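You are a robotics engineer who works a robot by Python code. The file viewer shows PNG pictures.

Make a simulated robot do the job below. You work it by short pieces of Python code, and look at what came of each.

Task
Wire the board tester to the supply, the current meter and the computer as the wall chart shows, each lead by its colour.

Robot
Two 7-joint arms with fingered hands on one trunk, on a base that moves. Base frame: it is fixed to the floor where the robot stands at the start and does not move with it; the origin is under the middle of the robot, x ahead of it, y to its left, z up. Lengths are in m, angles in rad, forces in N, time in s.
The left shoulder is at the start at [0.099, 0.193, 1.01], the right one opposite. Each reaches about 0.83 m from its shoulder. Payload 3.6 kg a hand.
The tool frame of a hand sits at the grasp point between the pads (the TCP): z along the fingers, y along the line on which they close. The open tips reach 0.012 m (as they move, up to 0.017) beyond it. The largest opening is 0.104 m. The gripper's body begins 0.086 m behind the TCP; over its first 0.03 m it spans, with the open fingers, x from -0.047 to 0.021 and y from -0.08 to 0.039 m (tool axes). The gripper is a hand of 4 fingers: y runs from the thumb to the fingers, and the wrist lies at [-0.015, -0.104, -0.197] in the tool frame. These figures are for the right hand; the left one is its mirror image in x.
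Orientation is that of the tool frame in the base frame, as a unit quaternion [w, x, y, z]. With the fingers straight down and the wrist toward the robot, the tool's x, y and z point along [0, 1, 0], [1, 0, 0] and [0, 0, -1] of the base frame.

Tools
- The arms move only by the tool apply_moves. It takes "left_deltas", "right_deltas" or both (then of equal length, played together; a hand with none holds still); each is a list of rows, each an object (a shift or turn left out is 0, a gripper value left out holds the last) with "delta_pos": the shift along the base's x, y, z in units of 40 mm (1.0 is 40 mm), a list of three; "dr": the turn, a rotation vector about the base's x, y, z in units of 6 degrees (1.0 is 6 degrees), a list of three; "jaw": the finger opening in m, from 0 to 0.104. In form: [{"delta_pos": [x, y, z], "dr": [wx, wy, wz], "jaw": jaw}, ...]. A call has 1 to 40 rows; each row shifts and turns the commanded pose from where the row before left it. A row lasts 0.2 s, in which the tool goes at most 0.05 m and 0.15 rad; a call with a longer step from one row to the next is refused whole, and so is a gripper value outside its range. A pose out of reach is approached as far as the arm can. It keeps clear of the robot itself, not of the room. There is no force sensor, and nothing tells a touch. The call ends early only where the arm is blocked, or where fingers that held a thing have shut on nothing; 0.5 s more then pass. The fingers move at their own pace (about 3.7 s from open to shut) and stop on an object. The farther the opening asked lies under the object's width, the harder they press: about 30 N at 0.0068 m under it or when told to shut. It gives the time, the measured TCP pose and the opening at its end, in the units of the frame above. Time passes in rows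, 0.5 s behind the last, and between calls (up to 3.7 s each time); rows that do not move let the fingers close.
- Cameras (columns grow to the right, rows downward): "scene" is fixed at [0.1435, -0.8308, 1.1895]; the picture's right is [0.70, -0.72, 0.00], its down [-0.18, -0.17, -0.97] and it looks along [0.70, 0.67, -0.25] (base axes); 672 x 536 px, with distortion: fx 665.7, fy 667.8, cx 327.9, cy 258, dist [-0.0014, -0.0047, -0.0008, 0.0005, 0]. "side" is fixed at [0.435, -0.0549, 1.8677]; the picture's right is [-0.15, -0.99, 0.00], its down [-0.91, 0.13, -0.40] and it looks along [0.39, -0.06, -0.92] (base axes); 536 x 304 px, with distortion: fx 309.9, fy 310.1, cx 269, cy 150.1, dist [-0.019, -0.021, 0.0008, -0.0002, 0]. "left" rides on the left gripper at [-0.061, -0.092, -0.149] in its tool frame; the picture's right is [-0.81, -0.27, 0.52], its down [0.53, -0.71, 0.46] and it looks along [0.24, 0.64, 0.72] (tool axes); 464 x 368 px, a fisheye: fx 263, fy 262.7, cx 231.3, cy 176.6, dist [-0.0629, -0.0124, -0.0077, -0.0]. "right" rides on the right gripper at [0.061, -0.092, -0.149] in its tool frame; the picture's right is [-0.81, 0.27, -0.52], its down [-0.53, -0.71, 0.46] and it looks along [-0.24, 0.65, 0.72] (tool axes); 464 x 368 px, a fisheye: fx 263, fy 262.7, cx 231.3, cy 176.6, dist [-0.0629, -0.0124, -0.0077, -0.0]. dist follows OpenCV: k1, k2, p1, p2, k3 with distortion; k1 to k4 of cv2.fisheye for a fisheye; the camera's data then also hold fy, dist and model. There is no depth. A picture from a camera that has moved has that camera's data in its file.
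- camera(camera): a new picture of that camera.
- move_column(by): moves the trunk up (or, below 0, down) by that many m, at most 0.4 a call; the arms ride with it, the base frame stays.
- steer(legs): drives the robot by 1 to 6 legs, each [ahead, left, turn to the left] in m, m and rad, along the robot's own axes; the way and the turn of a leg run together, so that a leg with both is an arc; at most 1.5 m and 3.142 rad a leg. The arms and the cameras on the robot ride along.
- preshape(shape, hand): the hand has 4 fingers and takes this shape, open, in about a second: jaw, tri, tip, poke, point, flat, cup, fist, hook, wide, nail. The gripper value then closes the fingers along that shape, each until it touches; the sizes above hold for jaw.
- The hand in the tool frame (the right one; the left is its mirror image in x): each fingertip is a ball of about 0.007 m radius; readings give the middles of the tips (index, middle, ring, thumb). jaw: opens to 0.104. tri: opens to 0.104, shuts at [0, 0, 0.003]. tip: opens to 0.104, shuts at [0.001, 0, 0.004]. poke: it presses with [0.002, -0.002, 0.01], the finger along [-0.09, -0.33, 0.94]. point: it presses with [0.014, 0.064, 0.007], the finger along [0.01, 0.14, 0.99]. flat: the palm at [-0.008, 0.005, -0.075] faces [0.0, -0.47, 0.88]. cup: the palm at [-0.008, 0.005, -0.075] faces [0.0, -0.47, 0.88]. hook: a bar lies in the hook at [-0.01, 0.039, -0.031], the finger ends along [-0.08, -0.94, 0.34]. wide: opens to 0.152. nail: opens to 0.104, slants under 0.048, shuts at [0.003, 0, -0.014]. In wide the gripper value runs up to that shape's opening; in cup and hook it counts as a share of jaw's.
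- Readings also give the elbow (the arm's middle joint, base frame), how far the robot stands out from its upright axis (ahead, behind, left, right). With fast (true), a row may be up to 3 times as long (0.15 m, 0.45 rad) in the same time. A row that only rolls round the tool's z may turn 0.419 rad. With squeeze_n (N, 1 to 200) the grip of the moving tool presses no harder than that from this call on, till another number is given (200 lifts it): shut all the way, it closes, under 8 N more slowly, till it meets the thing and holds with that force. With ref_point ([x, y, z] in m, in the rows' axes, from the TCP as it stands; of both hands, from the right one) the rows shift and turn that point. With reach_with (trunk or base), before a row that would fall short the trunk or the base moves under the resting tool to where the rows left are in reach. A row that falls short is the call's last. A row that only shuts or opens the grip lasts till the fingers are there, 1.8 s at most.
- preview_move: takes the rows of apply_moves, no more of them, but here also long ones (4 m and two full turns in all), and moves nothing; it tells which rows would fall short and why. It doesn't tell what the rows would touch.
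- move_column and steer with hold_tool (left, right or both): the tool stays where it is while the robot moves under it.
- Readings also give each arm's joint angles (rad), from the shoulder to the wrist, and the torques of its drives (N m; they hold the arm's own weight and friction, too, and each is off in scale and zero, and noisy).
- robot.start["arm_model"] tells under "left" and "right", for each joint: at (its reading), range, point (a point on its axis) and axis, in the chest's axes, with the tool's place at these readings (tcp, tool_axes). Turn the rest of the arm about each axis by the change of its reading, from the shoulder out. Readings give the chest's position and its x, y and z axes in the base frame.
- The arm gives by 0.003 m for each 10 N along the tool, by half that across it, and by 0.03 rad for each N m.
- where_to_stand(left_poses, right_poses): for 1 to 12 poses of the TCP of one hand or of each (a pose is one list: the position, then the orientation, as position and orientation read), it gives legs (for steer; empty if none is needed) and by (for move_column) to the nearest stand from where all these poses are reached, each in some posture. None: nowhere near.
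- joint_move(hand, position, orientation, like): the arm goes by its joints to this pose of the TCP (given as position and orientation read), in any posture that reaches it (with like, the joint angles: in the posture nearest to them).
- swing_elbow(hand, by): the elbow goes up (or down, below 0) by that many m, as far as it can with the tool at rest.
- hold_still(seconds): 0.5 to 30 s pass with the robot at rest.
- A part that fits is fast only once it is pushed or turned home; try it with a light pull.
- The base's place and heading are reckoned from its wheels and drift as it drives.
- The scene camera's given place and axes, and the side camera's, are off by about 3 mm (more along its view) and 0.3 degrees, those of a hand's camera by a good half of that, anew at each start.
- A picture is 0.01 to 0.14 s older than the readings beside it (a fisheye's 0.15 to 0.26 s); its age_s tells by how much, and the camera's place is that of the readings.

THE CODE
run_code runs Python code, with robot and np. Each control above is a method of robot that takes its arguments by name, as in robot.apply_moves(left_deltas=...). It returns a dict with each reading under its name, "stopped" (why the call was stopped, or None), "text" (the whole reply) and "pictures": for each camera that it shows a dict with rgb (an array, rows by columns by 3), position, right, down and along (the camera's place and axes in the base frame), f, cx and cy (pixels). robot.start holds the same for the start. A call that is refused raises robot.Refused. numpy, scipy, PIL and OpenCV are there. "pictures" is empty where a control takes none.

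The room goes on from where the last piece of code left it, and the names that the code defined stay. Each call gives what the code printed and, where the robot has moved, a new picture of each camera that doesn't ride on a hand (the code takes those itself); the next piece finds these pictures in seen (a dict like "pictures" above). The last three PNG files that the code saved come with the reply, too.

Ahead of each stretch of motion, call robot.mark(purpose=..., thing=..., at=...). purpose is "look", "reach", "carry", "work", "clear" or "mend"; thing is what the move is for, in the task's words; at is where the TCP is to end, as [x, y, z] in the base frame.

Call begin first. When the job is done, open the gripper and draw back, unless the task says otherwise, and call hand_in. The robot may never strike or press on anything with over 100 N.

Request:
begin()

```text
The code runs in /workdir/runs/start0.
t: 0.0
left_position: [0.5488, 0.1967, 1.1065]
left_orientation: [0.0, 0.708, 0.706, 0.001]
left_grip_width: 0.1041
left_shape: jaw
left_fingertips: [[-0.0058, 0.0576, 0.0027], [0.0107, 0.058, 0.0043], [0.0271, 0.0598, -0.0008], [0.0003, -0.0586, 0.0013]]
left_joint angles: [2.445, 0.688, -0.852, 1.641, 1.246, -2.011, 0.759]
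left_joint torques: [14.25, 0.0, 6.82, -1.13, -0.34, 0.54, 0.24]
left_elbow: [0.3446, 0.3753, 1.0852]
right_position: [0.4189, -0.2289, 1.1612]
right_orientation: [0.0, 0.707, 0.707, 0.0]
right_grip_width: 0.1036
right_shape: jaw
right_fingertips: [[0.0056, 0.0582, 0.0026], [-0.0114, 0.0596, 0.0043], [-0.0282, 0.0588, -0.0001], [-0.0001, -0.0591, 0.002]]
right_joint angles: [2.918, 0.953, -1.148, 1.827, -1.415, 2.011, -2.227]
right_joint torques: [7.12, -5.69, 4.03, -1.6, -0.39, -0.24, 0.03]
right_elbow: [0.2487, -0.4313, 1.1497]
trunk travel left (down, up): [-0.237, 0.299]
robot x, y, heading: [-0.0012, 0.0022, 0.002]
stands out: [0.624, 0.293, 0.453, 0.506]
chest position: [0.0834, 0.0001, 1.0221]
chest axes: [[0.7943, 0.0, -0.6075], [0.0, 1.0, 0.0], [0.6075, 0.0, 0.7943]]
at 0 s; pictures: scene, side
```

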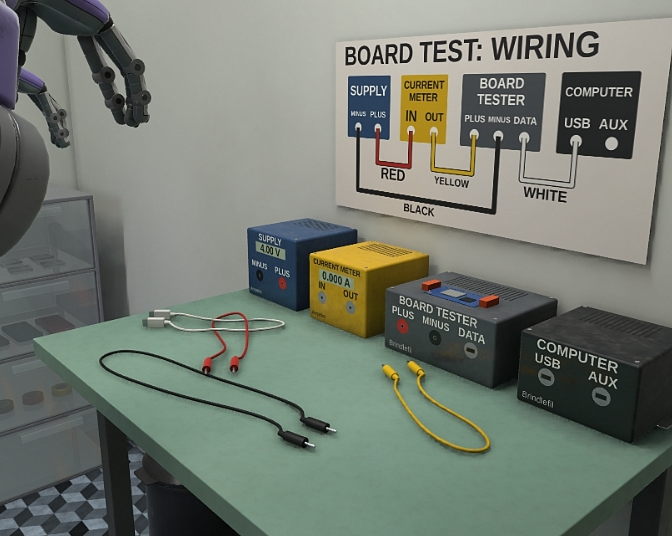

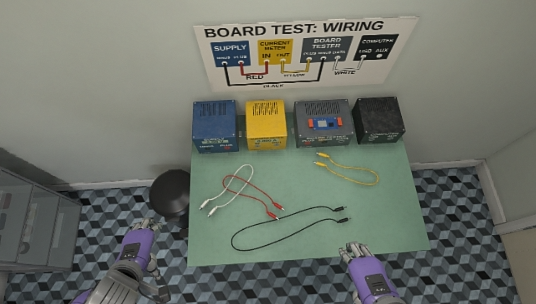

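```python
import cv2, json
from PIL import Image
print(robot.start.keys())
print(json.dumps(robot.start['arm_model'],default=str)[:4000])
P={}
for c in ['scene','side','left','right']:
    r=robot.camera(camera=c)
    P[c]=r['pictures'][c]
    print(c,{k:v for k,v in P[c].items() if k!='rgb'})
def save(img,name,s=2,box=None):
    if box: img=img[box[1]:box[3],box[0]:box[2]]
    Image.fromarray(cv2.resize(img,None,fx=s,fy=s,interpolation=cv2.INTER_CUBIC)).save(name)
save(P['side']['rgb'],'a.png',5,(180,80,440,280))
save(P['left']['rgb'],'b.png',2)
save(P['right']['rgb'],'c.png',2)
```

```text
dict_keys(['stopped', 'text', 't', 'left_position', 'left_orientation', 'left_grip_width', 'left_shape', 'left_fingertips', 'left_joint angles', 'left_joint torques', 'left_elbow', 'right_position', 'right_orientation', 'right_grip_width', 'right_shape', 'right_fingertips', 'right_joint angles', 'right_joint torques', 'right_elbow', 'trunk travel left (down, up)', 'robot x, y, heading', 'stands out', 'chest position', 'chest axes', 'pictures', 'arm_model'])
{"left": {"at": [2.44538, 0.68801, -0.85137, 1.64026, 1.24547, -2.0101, 0.76009], "range": [[-1.15192, 2.96706], [-0.40143, 2.56563], [-2.56563, 2.56563], [0.03491, 2.51327], [-2.86234, 2.86234], [-2.00713, 2.00713], [-3.00197, 3.00197]], "point": [[0.02, 0.1246, 0.0], [0.02, 0.1926, 0.0], [0.0664, 0.252, 0.0555], [0.1687, 0.3738, 0.2079], [0.1613, 0.3336, 0.2955], [0.1156, 0.2114, 0.4416], [0.1686, 0.2115, 0.4269]], "axis": [[0.0, -1.0, 0.0], [-0.7673, 0.0, 0.6413], [-0.4954, -0.635, -0.5928], [0.8455, -0.509, -0.1613], [0.2332, 0.6238, -0.746], [-0.1849, -0.7247, -0.6638], [-0.9632, -0.0003, 0.2686]], "slides": [false, false, false, false, false, false, false], "tcp": [0.3184, 0.1965, 0.3484], "tool_axes": [[-0.0003, 1.0, 0.0002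], [0.7942, 0.0001, 0.6076], [0.6076, 0.0003, -0.7942]]}, "right": {"at": [2.91871, 0.95365, -1.14773, 1.82736, -1.41599, 2.00992, -2.22756], "range": [[-1.15192, 2.96706], [-0.40143, 2.56563], [-2.56563, 2.56563], [0.03491, 2.51327], [-2.86234, 2.86234], [-2.00713, 2.00713], [-3.00197, 3.00197]], "point": [[0.02, -0.1246, 0.0], [0.02, -0.1926, 0.0], [0.032, -0.2689, 0.0528], [0.053, -0.4317, 0.1999], [0.0308, -0.3847, 0.2814], [-0.0203, -0.2442, 0.4079], [0.0327, -0.2443, 0.3932]], "axis": [[0.0, -1.0, 0.0], [0.9753, 0.0, -0.221], [0.1279, -0.8156, 0.5644], [-0.9633, -0.2376, -0.1251], [-0.2609, 0.7173, 0.6461], [-0.2115, 0.6106, -0.7632], [0.9634, -0.0011, -0.2679]], "slides": [false, false, false, false, false, false, false], "tcp": [0.1826, -0.2294, 0.3149], "tool_axes": [[0.001, 1.0, -0.0004], [0.7938, -0.0006, 0.6082], [0.6082, -0.0009, -0.7938]]}}
scene {'position': array([ 0.1435, -0.8308,  1.1895]), 'right': array([ 0.6963, -0.7178,  0.    ]), 'down': array([-0.177 , -0.1717, -0.9691]), 'along': array([ 0.6956,  0.6748, -0.2466]), 'f': 665.7, 'cx': 327.9, 'cy': 258.0, 'fy': 667.8, 'dist': array([-0.0014, -0.0047, -0.0008,  0.0005,  0.    ]), 'model': 'radial', 'age_s': 0.032}
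side {'position': array([ 0.435 , -0.0549,  1.8677]), 'right': array([-0.1453, -0.9894,  0.    ]), 'down': array([-0.9078,  0.1333, -0.3976]), 'along': array([ 0.3933, -0.0578, -0.9176]), 'f': 309.9, 'cx': 269.0, 'cy': 150.1, 'fy': 310.1, 'dist': array([-0.019 , -0.021 ,  0.0008, -0.0002,  0.    ]), 'model': 'radial', 'age_s': 0.022}
left {'position': array([0.4561, 0.1357, 1.255 ]), 'right': array([-0.2739, -0.8095, -0.5193]), 'down': array([-0.7144,  0.5327, -0.4537]), 'along': array([ 0.6439,  0.2467, -0.7243]), 'f': 263.0, 'cx': 231.3, 'cy': 176.6, 'fy': 262.7, 'dist': array([-0.0629, -0.0124, -0.0077, -0.    ]), 'model': 'fisheye', 'age_s': 0.243}
right {'position': array([ 0.3269, -0.1678,  1.3103]), 'right': array([ 0.273 , -0.8099,  0.5192]), 'down': array([-0.7133, -0.5325, -0.4557]), 'along': array([ 0.6455, -0.246 , -0.7231]), 'f': 263.0, 'cx': 231.3, 'cy': 176.6, 'fy': 262.7, 'dist': array([-0.0629, -0.0124, -0.0077, -0.    ]), 'model': 'fisheye', 'age_s': 0.23}
at 0 s; pictures: a.png, b.png, c.png
```

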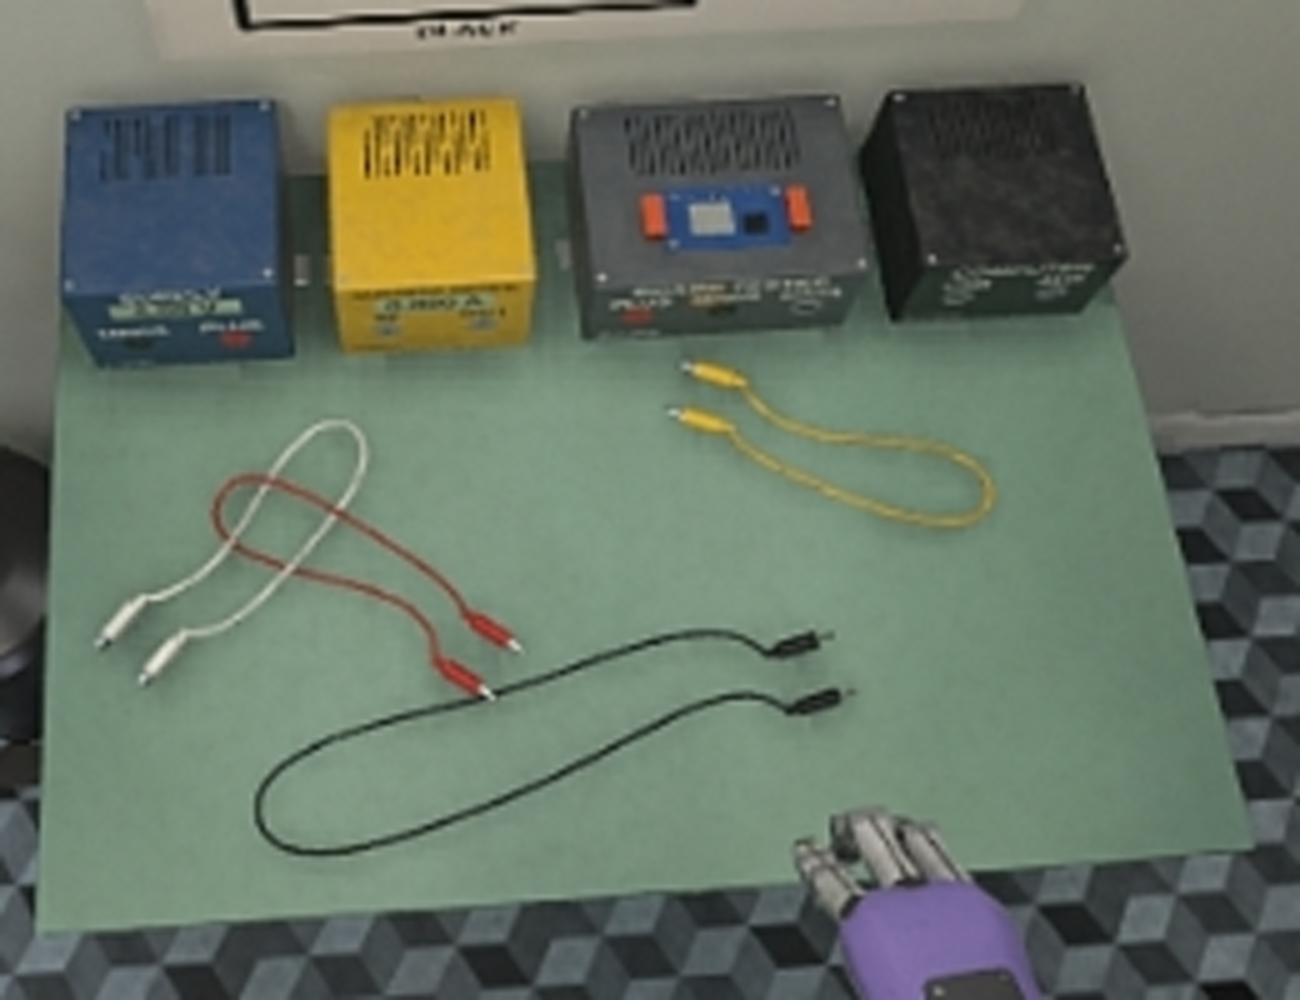

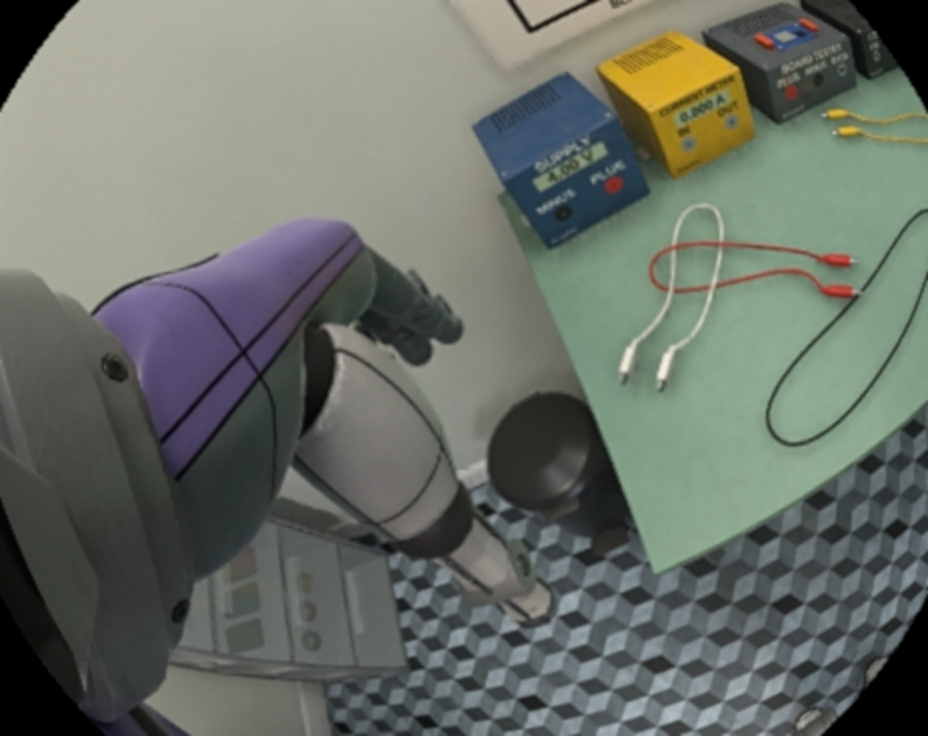

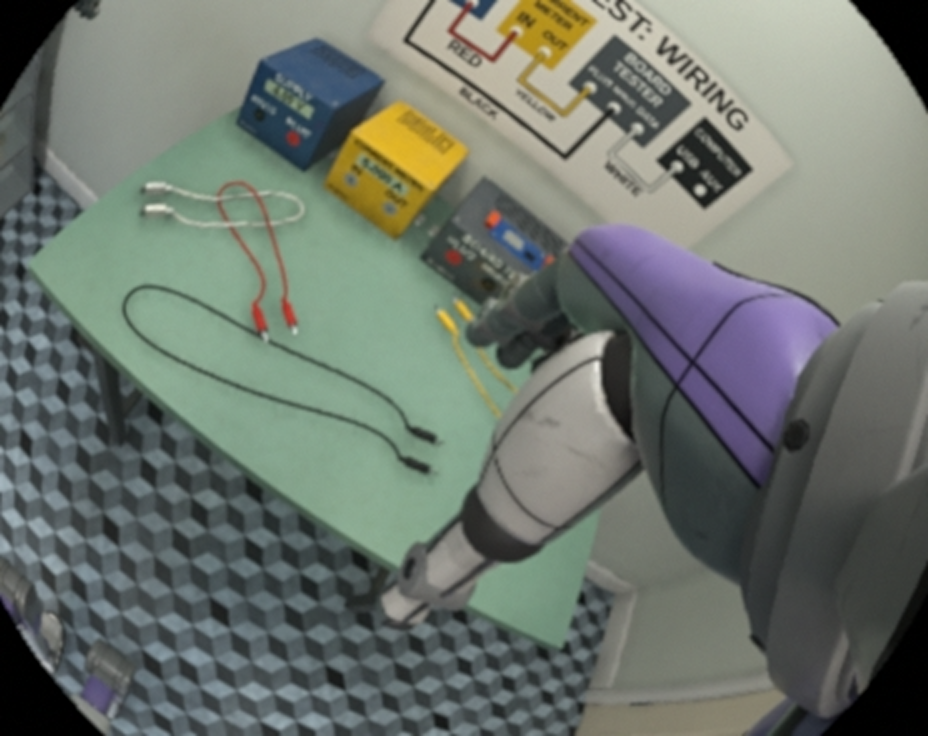

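```python
def avg(c,n=8):
    ims=[]
    for i in range(n):
        p=robot.camera(camera=c)['pictures'][c]; ims.append(p['rgb'].astype(np.float32))
    p=dict(p); p['rgb']=np.clip(np.mean(ims,0)+.5,0,255).astype(np.uint8)
    print(np.std(ims,0).mean())
    return p
for c in P: P[c]=avg(c,4)
save(P['scene']['rgb'],'a.png',5,(90,290,350,460))
save(P['scene']['rgb'],'b.png',5,(230,200,470,400))
save(P['scene']['rgb'],'c.png',4,(370,260,672,470))
```

```text
0.624818
0.6034617
3.8107398
5.870566
at 0 s; pictures: a.png, b.png, c.png
```

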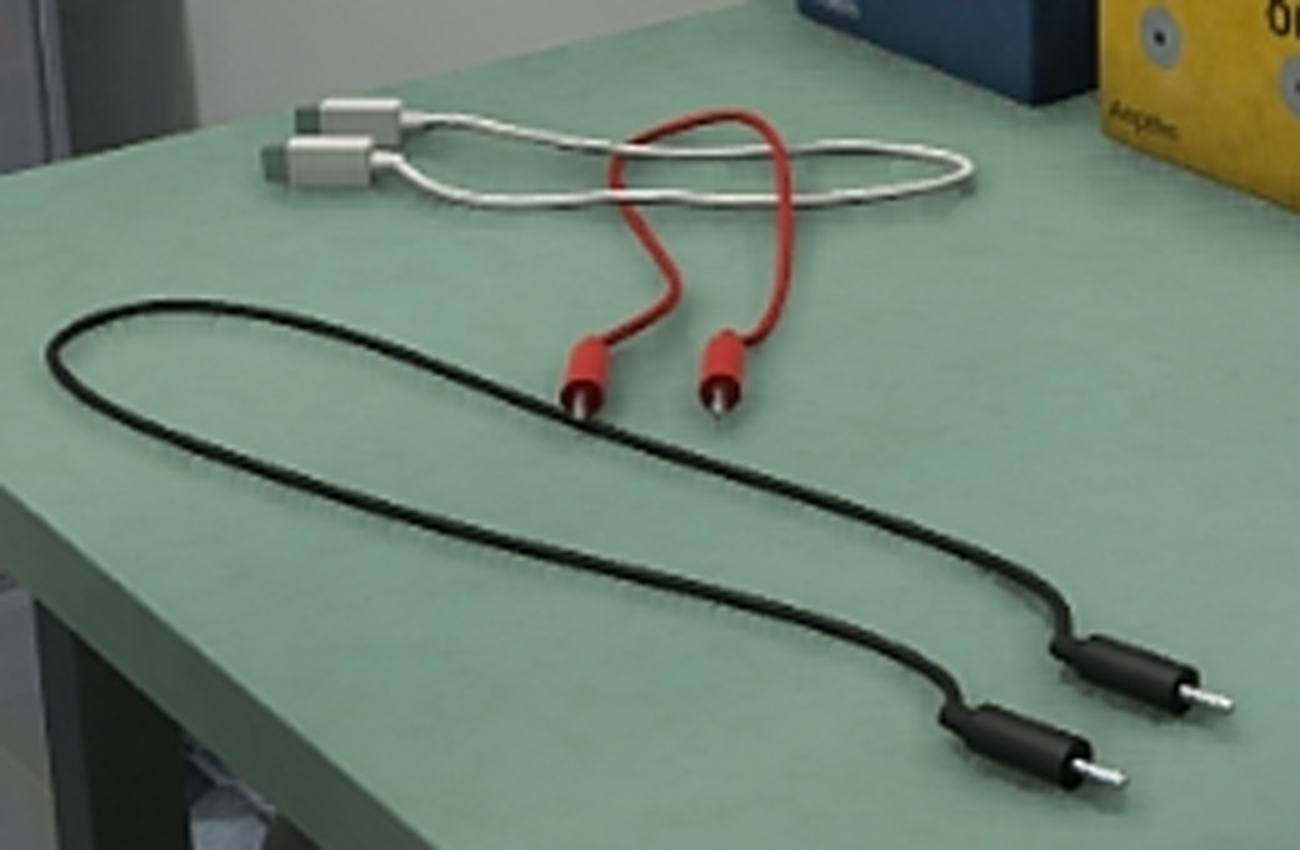

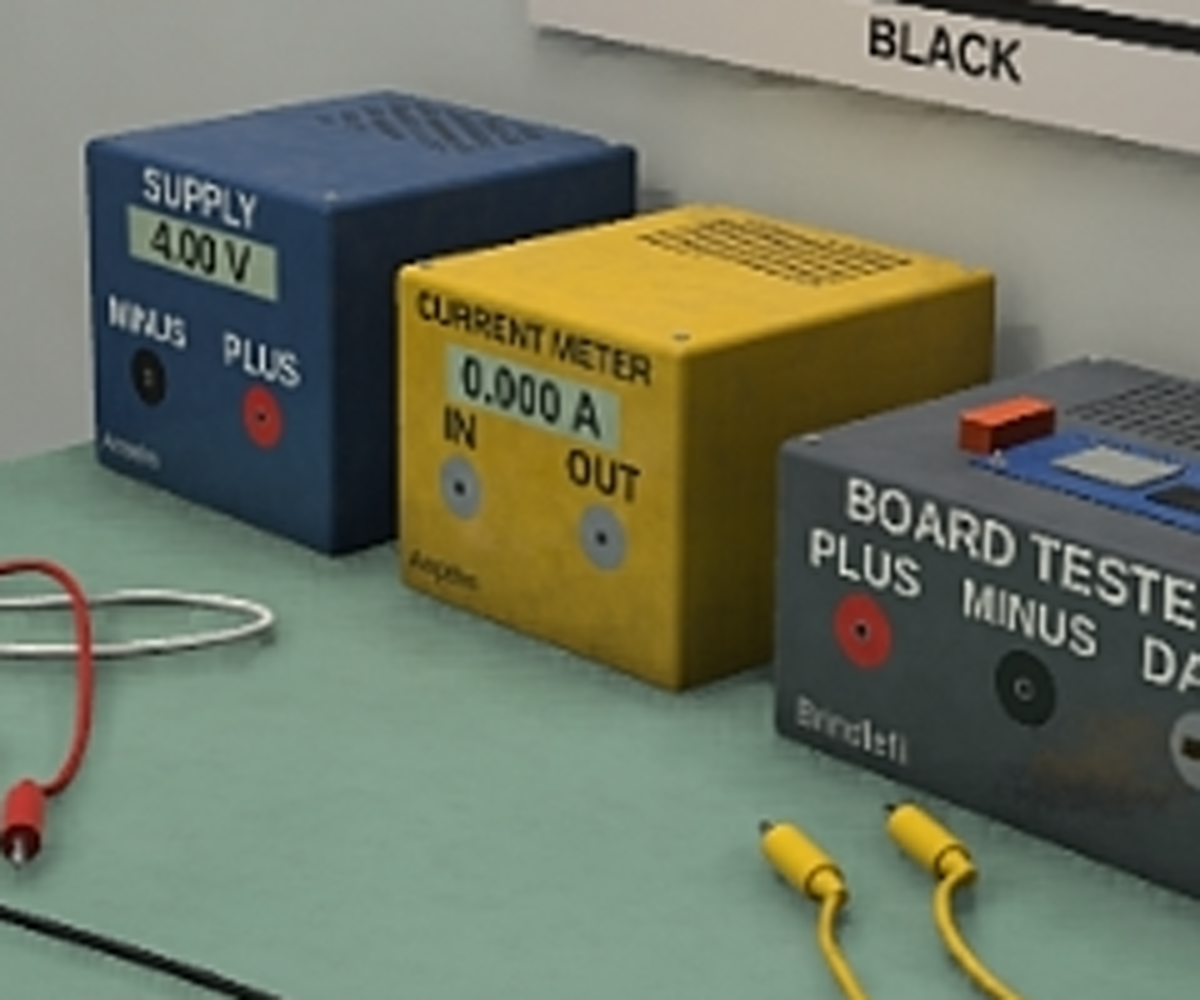

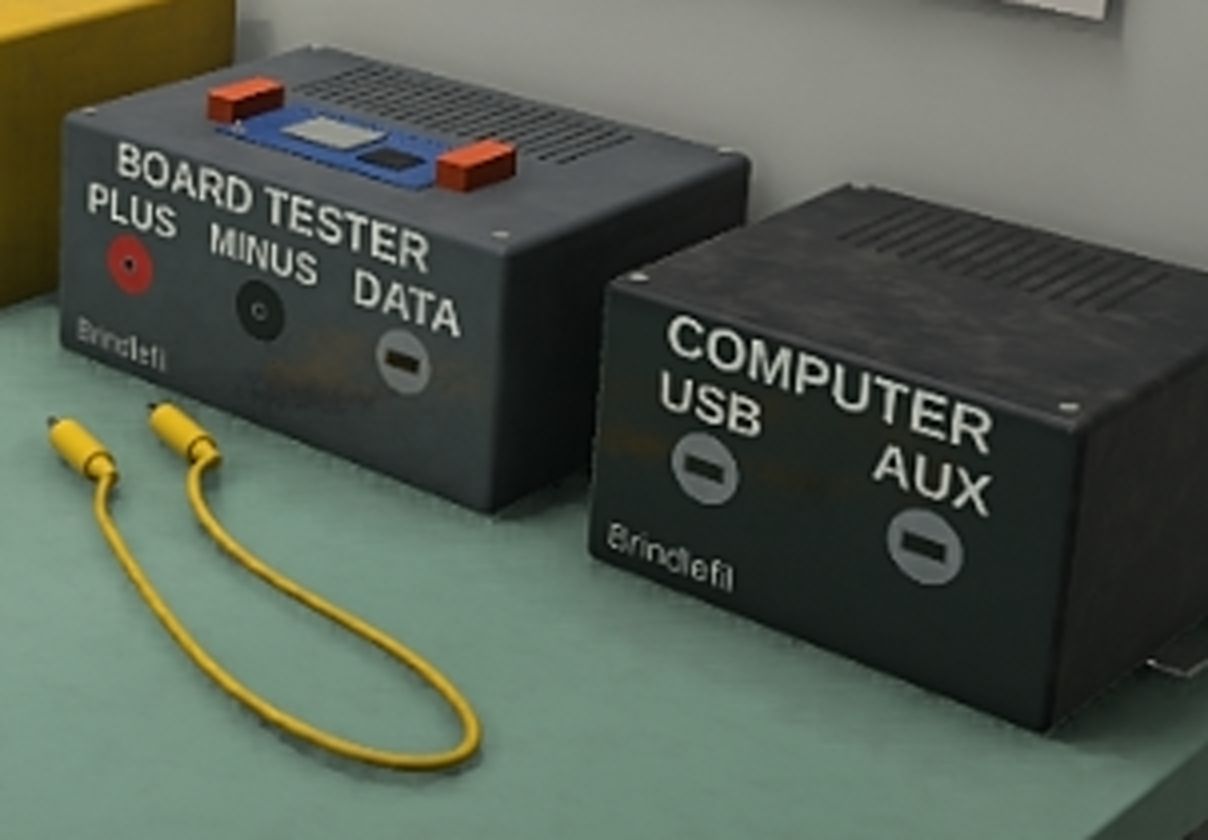

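```python
from scipy.spatial.transform import Rotation as Rot
from scipy.optimize import least_squares
np.set_printoptions(precision=4,suppress=True,linewidth=160)
def Rcam(p):
    M=np.array([p['right'],p['down'],p['along']]).T
    U,_,Vt=np.linalg.svd(M); return U@Vt
def Kc(p): return np.array([[p['f'],0,p['cx']],[0,p['fy'],p['cy']],[0,0,1.]])
def projc(p,Xc):
    Xc=np.atleast_2d(Xc); d=p['dist']
    if p['model']=='fisheye':
        r=np.hypot(Xc[:,0],Xc[:,1])+1e-12; th=np.arctan2(r,Xc[:,2])
        td=th*(1+d[0]*th**2+d[1]*th**4+d[2]*th**6+d[3]*th**8)
        x=Xc[:,0]/r*td; y=Xc[:,1]/r*td
    else:
        a=Xc[:,0]/Xc[:,2]; b=Xc[:,1]/Xc[:,2]; r2=a*a+b*b
        k=1+d[0]*r2+d[1]*r2**2+d[4]*r2**3
        x=a*k+2*d[2]*a*b+d[3]*(r2+2*a*a); y=b*k+d[2]*(r2+2*b*b)+2*d[3]*a*b
    return np.c_[x*p['f']+p['cx'],y*p['fy']+p['cy']]
def proj(p,X):
    X=np.array(X,float); o=projc(p,(np.atleast_2d(X)-p['position'])@Rcam(p))
    return o[0] if X.ndim==1 else o
def ray(p,uv):
    u=np.array(uv,float).reshape(1,1,2)
    if p['model']=='fisheye': n=cv2.fisheye.undistortPoints(u,Kc(p),np.array(p['dist'],float))[0,0]
    else: n=cv2.undistortPoints(u,Kc(p),np.array(p['dist'],float))[0,0]
    d=Rcam(p)@np.r_[n,1]; return d/np.linalg.norm(d)
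def onz(p,uv,z):
    d=ray(p,uv); return p['position']+d*(z-p['position'][2])/d[2]
def tri(obs):
    A=np.zeros((3,3)); b=np.zeros(3)
    for p,uv in obs:
        d=ray(p,uv); M=np.eye(3)-np.outer(d,d); A+=M; b+=M@p['position']
    X=np.linalg.solve(A,b)
    return X,np.array([proj(p,X)-uv for p,uv in obs]).ravel()
def px(u,v,s,x0=0,y0=0): return np.array([(u+.5)/s-.5+x0,(v+.5)/s-.5+y0])
feat={
'Sm':dict(scene=px(148,377,5,230,200),side=px(137,343,5,180,80),left=px(563,214,2),right=px(260,118,2)),
'Sp':dict(scene=px(261,416,5,230,200),side=px(236,339,5,180,80),left=px(613,185,2),right=px(293,138,2)),
'Mi':dict(scene=px(460,488,5,230,200),side=px(388,329,5,180,80),left=px(689,144,2),right=px(352,180,2)),
'Mo':dict(scene=px(601,538,5,230,200),side=px(484,324,5,180,80),left=px(732,121,2),right=px(389,209,2)),
'Tp':dict(scene=px(861,630,5,230,200),side=px(637,317,5,180,80),left=px(791,92,2),right=px(453,255,2)),
'Tm':dict(scene=px(1023,687,5,230,200),side=px(722,312,5,180,80),left=px(819,80,2),right=px(488,284,2)),
'Td':dict(scene=px(403,362,4,370,260),side=px(806,308,5,180,80),left=px(843,69,2)),
'Cu':dict(scene=px(705,468,4,370,260),side=px(956,297,5,180,80),left=px(874,57,2)),
'Mcorner':dict(scene=px(680,692,5,230,200),side=px(529,345,5,180,80),left=px(754,138,2),right=px(396,238,2)),
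'Scorner':dict(scene=px(332,555,5,230,200),side=px(294,357,5,180,80),left=px(649,194,2),right=px(305,170,2)),
'k1tip':dict(scene=px(1233,705,5,90,290),side=px(835,636,5,180,80),right=px(446,442,2)),
'k2tip':dict(scene=px(1128,781,5,90,290),side=px(857,691,5,180,80),right=px(439,473,2)),
'tabc':dict(scene=np.array([33,339.]),side=px(37,932,5,180,80),left=px(655,573,2),right=px(28,262,2)),
}
for k,v in feat.items():
    X,e=tri([(P[c],uv) for c,uv in v.items()]); print(k,X,np.round(e,1))
```

```text
Sm [0.9134 0.0979 0.847 ] [-1.   2.4  0.7 -0.3  0.8 -0.1 -0.2 -2.1]
Sp [0.9068 0.029  0.849 ] [-1.6  1.6  0.1 -0.7  0.7 -0.3  0.1 -0.8]
Mi [ 0.8982 -0.081   0.8483] [-1.3  1.7  0.3 -0.5  0.5 -0.4 -0.2 -0.9]
Mo [ 0.8918 -0.1499  0.8481] [-1.7  1.9  0.2 -0.4  0.4  0.1  0.6 -1. ]
Tp [ 0.8831 -0.2605  0.8482] [-2.4  1.6  0.1 -0.9  0.2 -0.1  0.3 -0.1]
Tm [ 0.8774 -0.3229  0.8474] [-2.3  2.5  0.2 -0.6  0.2 -0.3  0.3 -0.6]
Td [ 0.8723 -0.3849  0.8479] [-2.6  1.7  0.4 -0.9  0.  -0.3]
Cu [ 0.8682 -0.4951  0.8434] [-2.9  3.6 -0.4 -1.1  0.4 -0.8]
Mcorner [ 0.8925 -0.1824  0.8046] [-2.2  1.8 -0.5 -1.1  0.8 -0.9 -0.1  0.3]
Scorner [ 0.9061 -0.0089  0.8067] [-1.4  1.1  0.  -0.8  0.6 -0.7 -0.6 -0.1]
k1tip [ 0.6412 -0.3572  0.8111] [-2.5  0.9  0.3 -0.9  0.   0.1]
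k2tip [ 0.6017 -0.3628  0.81  ] [-2.7  1.3  0.3 -0.7  0.3 -0.2]
tabc [0.5282 0.1987 0.8031] [-1.2  0.6  0.3 -0.7  0.4  0.2 -0.1 -0.5]
at 0 s; pictures: none, as the robot has not moved
```

```python
S=P['side']; ZT=0.803
def sp(u,v,z=ZT+.007): return onz(S,px(u,v,5,180,80),z)
pl={'y1':((683,367),(745,381)),'y2':((667,410),(733,427)),'k1':((835,636),(766,653)),'k2':((857,691),(787,711)),
'r1':((522,650),(463,613)),'r2':((495,697),(436,660)),'w1':((98,646),(146,598)),'w2':((140,684),(187,633))}
for k,(a,b) in pl.items():
    A,B=sp(*a),sp(*b); d=A-B; print(k,A,B,round(np.linalg.norm(d),4),round(np.degrees(np.arctan2(d[1],d[0])),1))
for n,uv in dict(fl=(37,932),fr=(1254,848),br=(1115,305),bl=(60,320)).items(): print(n,sp(*uv,ZT))
def ln(pts): 
    Q=np.array([sp(*p,ZT+.002) for p in pts]); return np.linalg.norm(np.diff(Q,axis=0),axis=1).sum()
print('y',ln([(745,381),(770,415),(820,438),(920,442),(975,462),(993,495),(975,520),(920,522),(830,490),(760,460),(733,427)]))
print('r',ln([(463,613),(420,565),(330,510),(260,478),(225,488),(214,515),(235,545),(310,575),(390,598),(425,625),(436,660)]))
print('w',ln([(146,598),(200,575),(240,525),(290,445),(330,423),(360,435),(362,470),(320,535),(250,605),(215,630),(187,633)]))
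print('k',ln([(766,653),(720,632),(650,640),(500,693),(330,738),(270,780),(260,820),(300,852),(380,843),(520,795),(700,705),(750,694),(787,711)]))
for n,o in dict(Stop=[('scene',px(330,207,5,230,200)),('side',px(278,280,5,180,80))],Mtop=[('scene',px(680,355,5,230,200)),('side',px(536,278,5,180,80))],Ttop=[('scene',px(503,253,4,370,260)),('side',px(870,270,5,180,80))],Ctop=[('scene',px(1078,428,4,370,260)),('side',px(1127,256,5,180,80))],Cback=[('scene',px(850,186,4,370,260)),('side',px(889,92,5,180,80))]).items():
    print(n,tri([(P[c],uv) for c,uv in o]))
for z in (0,.1,.2,.3): print(z,onz(P['right'],px(105,680,2),z),onz(P['right'],px(20,600,2),z),onz(P['left'],px(810,718,2),z),onz(P['left'],px(878,668,2),z))
save(P['scene']['rgb'],'a.png',4,(0,0,200,260))
save(P['left']['rgb'],'b.png',8,(295,90,445,205))
save(P['right']['rgb'],'c.png',8,(60,75,180,180))
```

```text
y1 [ 0.8514 -0.2929  0.81  ] [ 0.8338 -0.336   0.81  ] 0.0465 67.7
y2 [ 0.8196 -0.2743  0.81  ] [ 0.7996 -0.3193  0.81  ] 0.0493 66.0
k1 [ 0.6386 -0.3556  0.81  ] [ 0.6341 -0.3058  0.81  ] 0.0501 -84.8
k2 [ 0.5995 -0.3614  0.81  ] [ 0.5934 -0.311   0.81  ] 0.0507 -83.1
r1 [ 0.6607 -0.1402  0.81  ] [ 0.6921 -0.1039  0.81  ] 0.048 -130.9
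r2 [ 0.6317 -0.1168  0.81  ] [ 0.6624 -0.0807  0.81  ] 0.0474 -130.5
w1 [0.7057 0.1482 0.81  ] [0.7346 0.113  0.81  ] 0.0455 129.5
w2 [0.6754 0.1213 0.81  ] [0.7059 0.0867 0.81  ] 0.0461 131.4
fl [0.5262 0.1997 0.803 ]
fr [ 0.4596 -0.5999  0.803 ]
br [ 0.8566 -0.6317  0.803 ]
bl [0.9605 0.1639 0.803 ]
y 0.428206624868373
r 0.4275321859759117
w 0.4137528699548204
k 0.7716295182492776
Stop (array([ 0.9061, -0.0106,  0.9342]), array([-1.224 ,  0.4755,  0.3166, -0.5951]))
Mtop (array([ 0.8901, -0.1844,  0.9178]), array([-1.326 ,  0.5911,  0.3347, -0.5614]))
Ttop (array([ 0.8726, -0.4205,  0.8966]), array([-1.7628,  0.8859,  0.4396, -0.5768]))
Ctop (array([ 0.8572, -0.6046,  0.8964]), array([-2.4917,  1.2697,  0.6018, -0.6093]))
Cback (array([ 1.0134, -0.4722,  0.8971]), array([-1.9543,  1.0616,  0.5444, -0.6268]))
0 [ 0.0144 -0.0722  0.    ] [0.0412 0.2175 0.    ] [0.0591 0.097  0.    ] [ 0.0538 -0.1076  0.    ]
0.1 [ 0.0383 -0.0795  0.1   ] [0.063  0.1881 0.1   ] [0.0907 0.1001 0.1   ] [ 0.0858 -0.0882  0.1   ]
0.2 [ 0.0621 -0.0868  0.2   ] [0.0848 0.1587 0.2   ] [0.1223 0.1032 0.2   ] [ 0.1179 -0.0688  0.2   ]
0.3 [ 0.086  -0.0941  0.3   ] [0.1066 0.1293 0.3   ] [0.154  0.1063 0.3   ] [ 0.15   -0.0494  0.3   ]
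at 0 s; pictures: a.png, b.png, c.png
```

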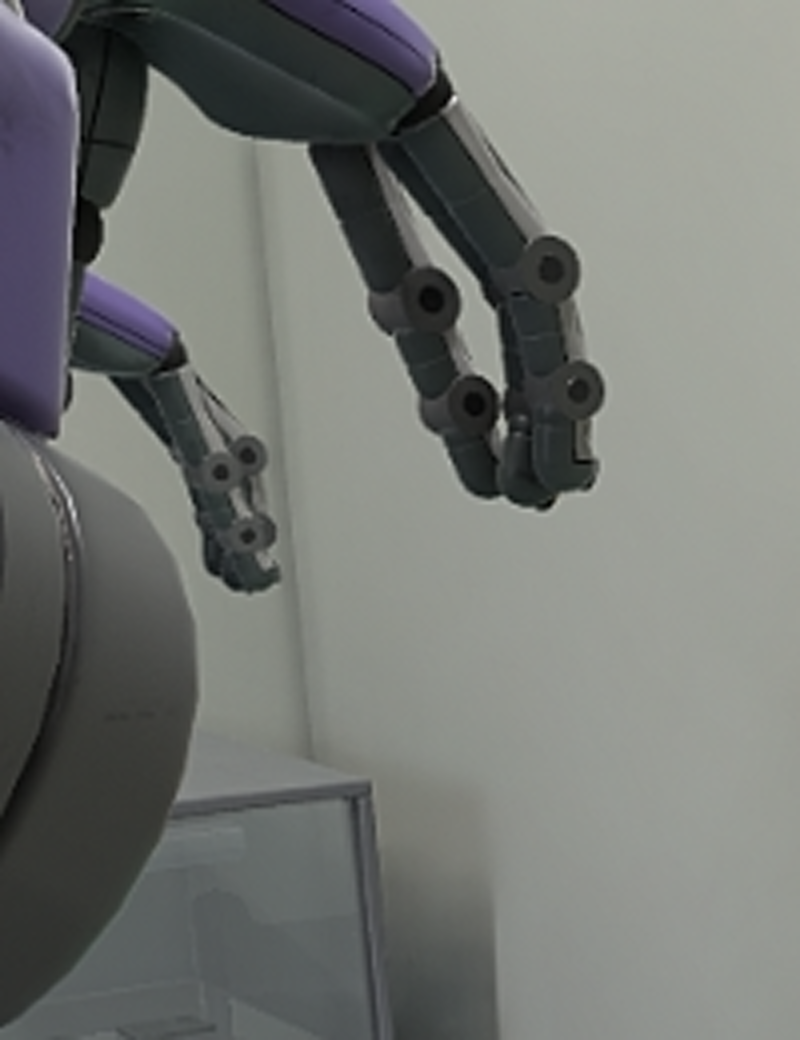

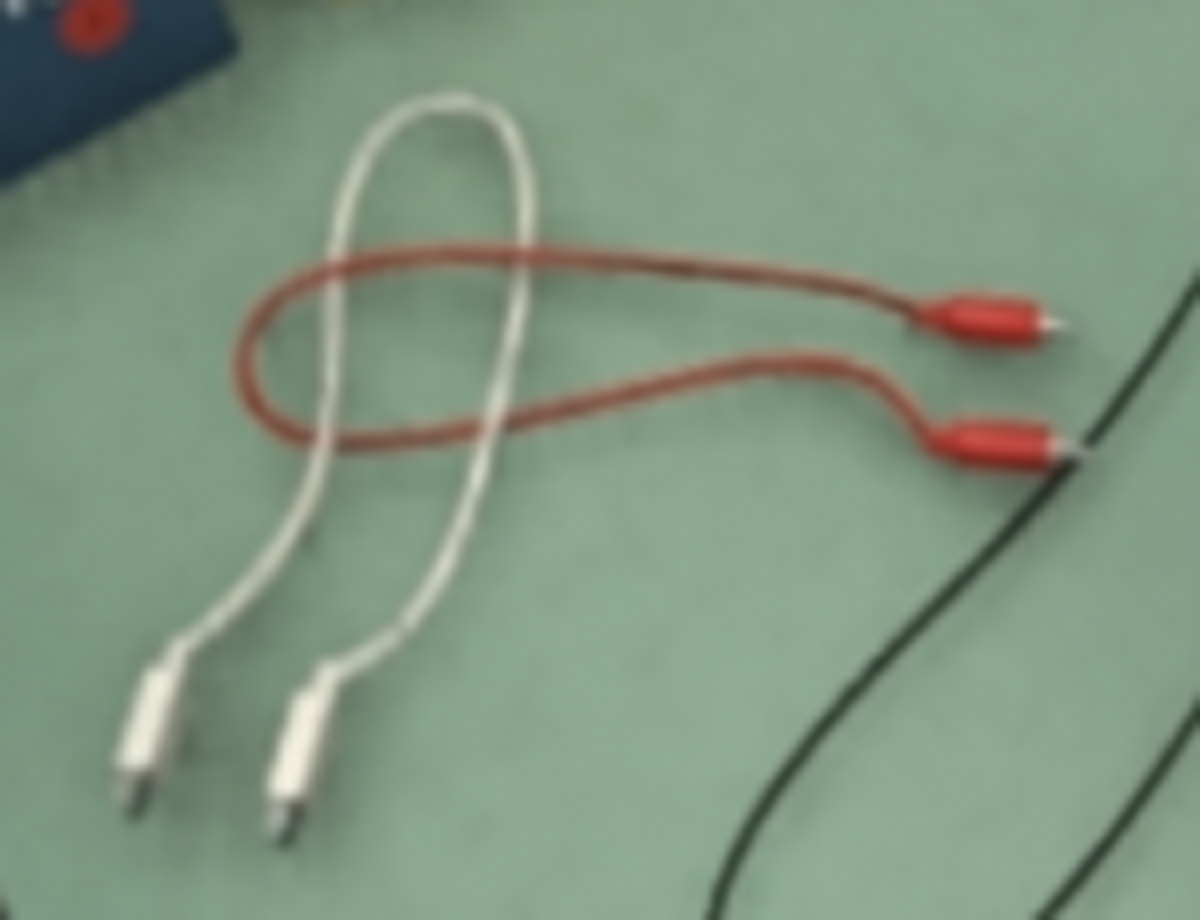

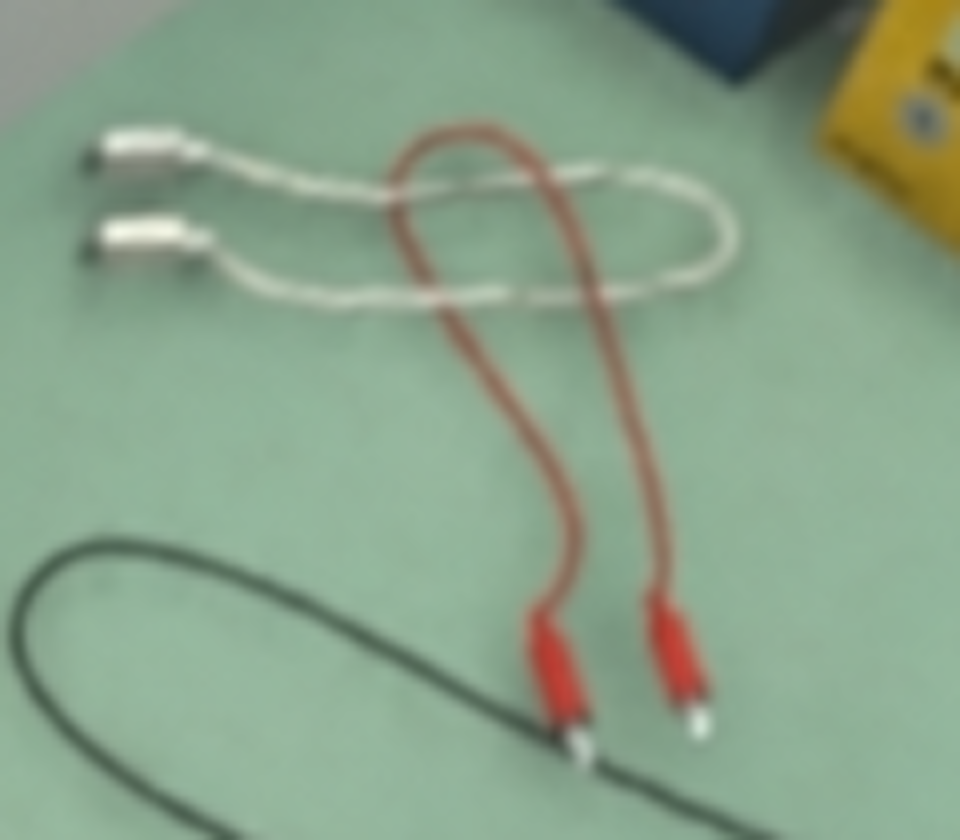

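```python
AM=robot.start['arm_model']; UP=np.array([0,0,1.])
def q2R(q): return Rot.from_quat([q[1],q[2],q[3],q[0]]).as_matrix()
def R2q(R): q=Rot.from_matrix(R).as_quat(); return [float(q[3]),float(q[0]),float(q[1]),float(q[2])]
def rv(v): return Rot.from_rotvec(v).as_matrix()
def unit(v): v=np.array(v,float); return v/np.linalg.norm(v)
def dirn(yaw): return np.array([np.cos(np.radians(yaw)),np.sin(np.radians(yaw)),0])
def ori(hand,yaw,a=25,roll=0):
    p=dirn(yaw); a=np.radians(a)
    x=np.cos(a)*p+np.sin(a)*UP; z=np.sin(a)*p-np.cos(a)*UP
    if hand=='left': x=-x
    R=np.array([x,np.cross(z,x),z]).T
    return rv(p*np.radians(roll)*(1 if hand=='right' else -1))@R   # roll>0: fingers go under
def fk(hand,q,full=False):
    m=AM[hand]; R=np.eye(3); t=np.zeros(3); pts=[]
    for i in range(7):
        p=np.array(m['point'][i]); pts.append(R@p+t)
        Ri=rv(unit(m['axis'][i])*(q[i]-m['at'][i])); t=t+R@(p-Ri@p); R=R@Ri
    o=(R@np.array(m['tcp'])+t,R@np.array(m['tool_axes']).T)
    return o+(np.array(pts),) if full else o
def ik(hand,pos,R,cp,cR,q0,w=0.003):
    pc=cR.T@(np.array(pos)-cp); Rc=cR.T@R; rg=np.array(AM[hand]['range']); q0=np.clip(q0,rg[:,0]+1e-3,rg[:,1]-1e-3)
    def f(q):
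        p,Rr=fk(hand,q); return np.r_[p-pc,0.3*Rot.from_matrix(Rr@Rc.T).as_rotvec(),w*(q-q0)]
    s=least_squares(f,q0,bounds=(rg[:,0],rg[:,1])); return s.x,np.linalg.norm(s.fun[:6])
SK={k:tri([(P[c],uv) for c,uv in v.items()])[0] for k,v in feat.items()}
N=dirn(-5)
def ps(p,R): return [float(v) for v in p]+R2q(R)
Rp=[ps([.81,-.3,.815],ori('right',66)),ps(SK['Mo']-.02*N,ori('right',-5,25,20)),ps(SK['Tp']-.02*N,ori('right',-5,25,20)),ps([.695,.10,.815],ori('right',131)),ps(SK['Td']-.02*N,ori('right',-5,25,90)),ps(SK['Cu']-.02*N,ori('right',-5,25,90)),ps(SK['Cu']-.02*N,ori('right',-5,20,0))]
Lp=[ps([.68,-.115,.815],ori('left',-131)),ps([.6,-.33,.815],ori('left',-84)),ps(SK['Sm']-.02*N,ori('left',-5,25,20)),ps(SK['Mi']-.02*N,ori('left',-5,25,20)),ps(SK['Tm']-.02*N,ori('left',-5,25,20))]
print(ori('right',0,0,90))
for kw in (dict(right_poses=Rp),dict(left_poses=Lp),dict(left_poses=Lp,right_poses=Rp)):
    try: print(robot.where_to_stand(**kw)['text'])
    except robot.Refused as e: print('ref',e)
```

```text
[[ 1.  0.  0.]
 [ 0. -0.  1.]
 [ 0. -1. -0.]]
legs: [[0.3, -0.15, 0.0]]
by: 0.0
legs: [[0.3, -0.225, 0.0]]
by: 0.1
legs: [[0.3, -0.225, 0.0]]
by: 0.1
at 0 s; pictures: scene, side
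```

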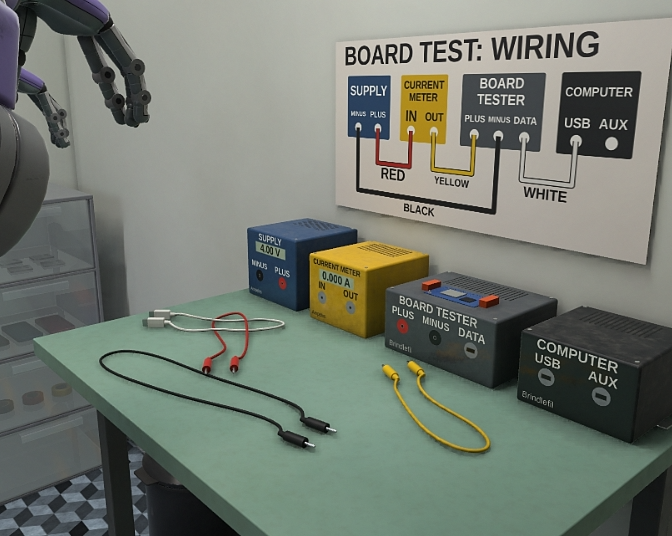

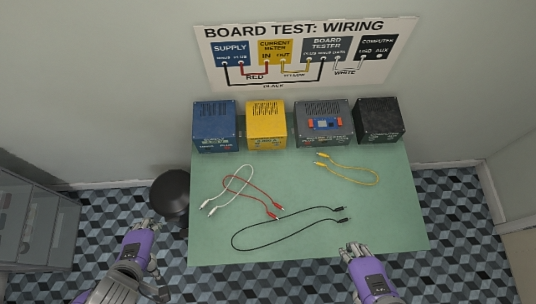

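```python
P0={c:avg(c,10) for c in P}
def chest(bx,by,hd,z,pitch,cx):
    Rz=rv([0,0,hd]); return np.array([bx,by,z])+Rz@np.array([cx,0,0]), Rz@rv([0,np.radians(pitch),0])
rng=np.random.default_rng(0)
def best(hand,p,R,cp,cR,n=6):
    rg=np.array(AM[hand]['range']); out=[]
    for i in range(n):
        q0=np.array(AM[hand]['at'])*[.5,.6,.6,.8,.6,.6,.5]+(rng.normal(size=7)*.6 if i else 0)
        q,e=ik(hand,p,R,cp,cR,q0,.01)
        m=np.minimum(q-rg[:,0],rg[:,1]-q).min(); out.append((e>2e-3,-m,e,q))
    out.sort(key=lambda t:t[:3]); return out[0]
for z,pi,cx in((1.12,28,.075),(1.2,18,.06)):
    cp,cR=chest(.29,-.22,-.085,z,pi,cx); print(z)
    for h,L in(('right',Rp),('left',Lp)):
        for p in L:
            b=best(h,p[:3],q2R(p[3:]),cp,cR); el=cp+cR@fk(h,b[3],True)[2][3]
            print(h,np.round(p[:3],2),round(-b[1],2),round(b[2],4),np.round(b[3],2),np.round(el,2))
```

```text
0.73007697
0.7070457
4.572687
6.3778305
1.12
right [ 0.81 -0.3   0.82] 0.14 0.0011 [ 1.55  0.7  -1.43  2.13 -2.72  1.36 -1.2 ] [ 0.58 -0.62  0.99]
right [ 0.87 -0.15  0.85] 0.25 0.0009 [ 1.94 -0.15 -1.63  1.22 -2.07  1.74  0.  ] [ 0.67 -0.37  1.07]
right [ 0.86 -0.26  0.85] 0.43 0.0016 [ 2.35  0.07 -2.14  1.6  -1.67  1.33  0.16] [ 0.67 -0.44  1.18]
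right [0.7  0.1  0.82] 0.12 0.0008 [ 1.59 -0.28 -1.52  1.34 -2.29  0.91 -2.12] [ 0.64 -0.33  0.98]
right [ 0.85 -0.38  0.85] 0.75 0.0012 [ 0.94  0.79 -0.5   1.76 -1.65  1.03 -0.75] [ 0.47 -0.64  0.91]
right [ 0.85 -0.49  0.84] 0.96 0.001 [ 1.06  1.07 -0.71  1.55 -1.17  0.95 -1.13] [ 0.45 -0.69  0.98]
right [ 0.85 -0.49  0.84] 0.09 0.0009 [ 1.86  0.68 -1.59  1.79 -2.32  1.92 -0.4 ] [ 0.61 -0.61  1.06]
left [ 0.68 -0.12  0.82] 0.22 0.002 [ 1.13  1.33 -1.03  2.29  1.41 -0.69  0.32] [0.49 0.25 1.04]
left [ 0.6  -0.33  0.82] 0.06 0.0011 [ 0.1  -0.17 -0.9   2.45 -0.65 -1.5   0.78] [ 0.29 -0.1   0.82]
left [0.89 0.1  0.85] 0.52 0.0014 [ 1.5   1.17 -1.09  1.82  0.89 -1.48  2.39] [0.55 0.23 1.05]
left [ 0.88 -0.08  0.85] 0.09 0.0008 [ 0.98 -0.29  0.09  1.92 -0.67 -1.92  1.39] [ 0.56 -0.14  0.86]
left [ 0.86 -0.32  0.85] 0.0 0.0019 [ 1.64  0.03 -1.25  1.47  0.64 -2.01  2.94] [ 0.69 -0.08  0.99]
1.2
right [ 0.81 -0.3   0.82] 0.02 0.0012 [ 1.52  0.64 -1.83  1.93 -2.85  1.11 -0.93] [ 0.58 -0.6   1.09]
right [ 0.87 -0.15  0.85] 0.19 0.001 [ 1.64 -0.21 -1.74  1.02 -2.15  1.57 -0.03] [ 0.65 -0.35  1.12]
right [ 0.86 -0.26  0.85] 0.5 0.0014 [ 1.85  0.1  -2.02  1.44 -1.96  1.4   0.12] [ 0.66 -0.45  1.17]
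right [0.7  0.1  0.82] 0.09 0.001 [ 1.21 -0.31 -1.49  1.12 -2.38  0.79 -2.34] [ 0.59 -0.32  1.02]
right [ 0.85 -0.38  0.85] 1.0 0.0012 [ 1.16  0.91 -1.3   1.52 -1.14  0.55 -1.11] [ 0.5  -0.66  1.06]
right [ 0.85 -0.49  0.84] 1.21 0.0014 [ 1.06  0.99 -1.12  1.29 -0.91  0.8  -1.46] [ 0.47 -0.68  1.06]
right [ 0.85 -0.49  0.84] 0.26 0.0013 [ 1.57  0.61 -1.67  1.61 -2.42  1.75 -0.38] [ 0.6  -0.59  1.11]
left [ 0.68 -0.12  0.82] 0.43 0.0015 [ 1.05  1.22 -1.35  2.08  1.36 -0.5   0.22] [0.5  0.24 1.1 ]
left [ 0.6  -0.33  0.82] 0.26 0.0018 [ 0.16  0.15 -0.98  2.25 -0.48 -1.41  1.22] [ 0.35 -0.01  0.88]
left [0.89 0.1  0.85] 0.5 0.001 [ 0.82  0.87 -0.52  1.66  0.54 -1.51  2.17] [0.53 0.18 1.02]
left [ 0.88 -0.08  0.85] 0.3 0.0008 [ 1.17  0.67 -1.07  1.76  0.55 -1.71  2.65] [0.6  0.12 1.03]
left [ 0.86 -0.32  0.85] 0.13 0.0011 [ 0.94 -0.26 -0.66  1.31 -0.3  -1.87  2.36] [ 0.57 -0.15  0.97]
at 0 s; pictures: none, as the robot has not moved
```

```python
robot.mark(purpose='reach',thing='yellow lead',at=[0.67,-0.455,1.16])
r=robot.move_column(by=0.17,hold_tool='both'); print(r['stopped'],r['chest position'],r['chest axes'])
r=robot.steer(legs=[[0.278,-0.178,-0.085]]); print(r['text'])
ST=r
L1=avg('left',8); R1=avg('right',8)
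save(L1['rgb'],'a.png',2); save(R1['rgb'],'b.png',2)
```

```text
None [0.0518, 0.0005, 1.1824] [[0.8849, 0.0, -0.4658], [0.0, 1.0, 0.0], [0.4658, 0.0, 0.8849]]
t: 5.6
left_position: [0.8362, -0.042, 1.1049]
left_orientation: [0.0, 0.736, 0.677, 0.001]
left_grip_width: 0.1041
left_shape: jaw
left_fingertips: [[-0.0058, 0.0576, 0.0027], [0.0107, 0.058, 0.0043], [0.0271, 0.0598, -0.0008], [0.0003, -0.0586, 0.0013]]
left_joint angles: [1.937, 0.866, -0.983, 1.904, 1.117, -1.682, 0.869]
left_joint torques: [13.83, 1.4, 8.93, -0.88, -0.39, 0.42, 0.26]
left_elbow: [0.5996, 0.1959, 1.162]
right_position: [0.6731, -0.4564, 1.1597]
right_orientation: [0.0, 0.736, 0.677, 0.0]
right_grip_width: 0.1036
right_shape: jaw
right_fingertips: [[0.0056, 0.0582, 0.0026], [-0.0114, 0.0596, 0.0043], [-0.0282, 0.0588, -0.0001], [-0.0001, -0.0591, 0.002]]
right_joint angles: [2.501, 1.215, -1.34, 2.251, -1.6, 1.648, -2.114]
right_joint torques: [6.95, -4.85, 6.01, -1.63, -0.42, -0.2, -0.01]
right_elbow: [0.4207, -0.6822, 1.2383]
trunk travel left (down, up): [-0.406, 0.13]
robot x, y, heading: [0.2693, -0.1933, -0.081]
stands out: [0.624, 0.26, 0.49, 0.543]
chest position: [0.3248, -0.1968, 1.1818]
chest axes: [[0.8816, -0.0731, -0.4664], [0.0828, 0.9966, 0.0003], [0.4647, -0.0388, 0.8846]]
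3.390785
4.102724
at 6 s; pictures: scene, side, a.png, b.png
```

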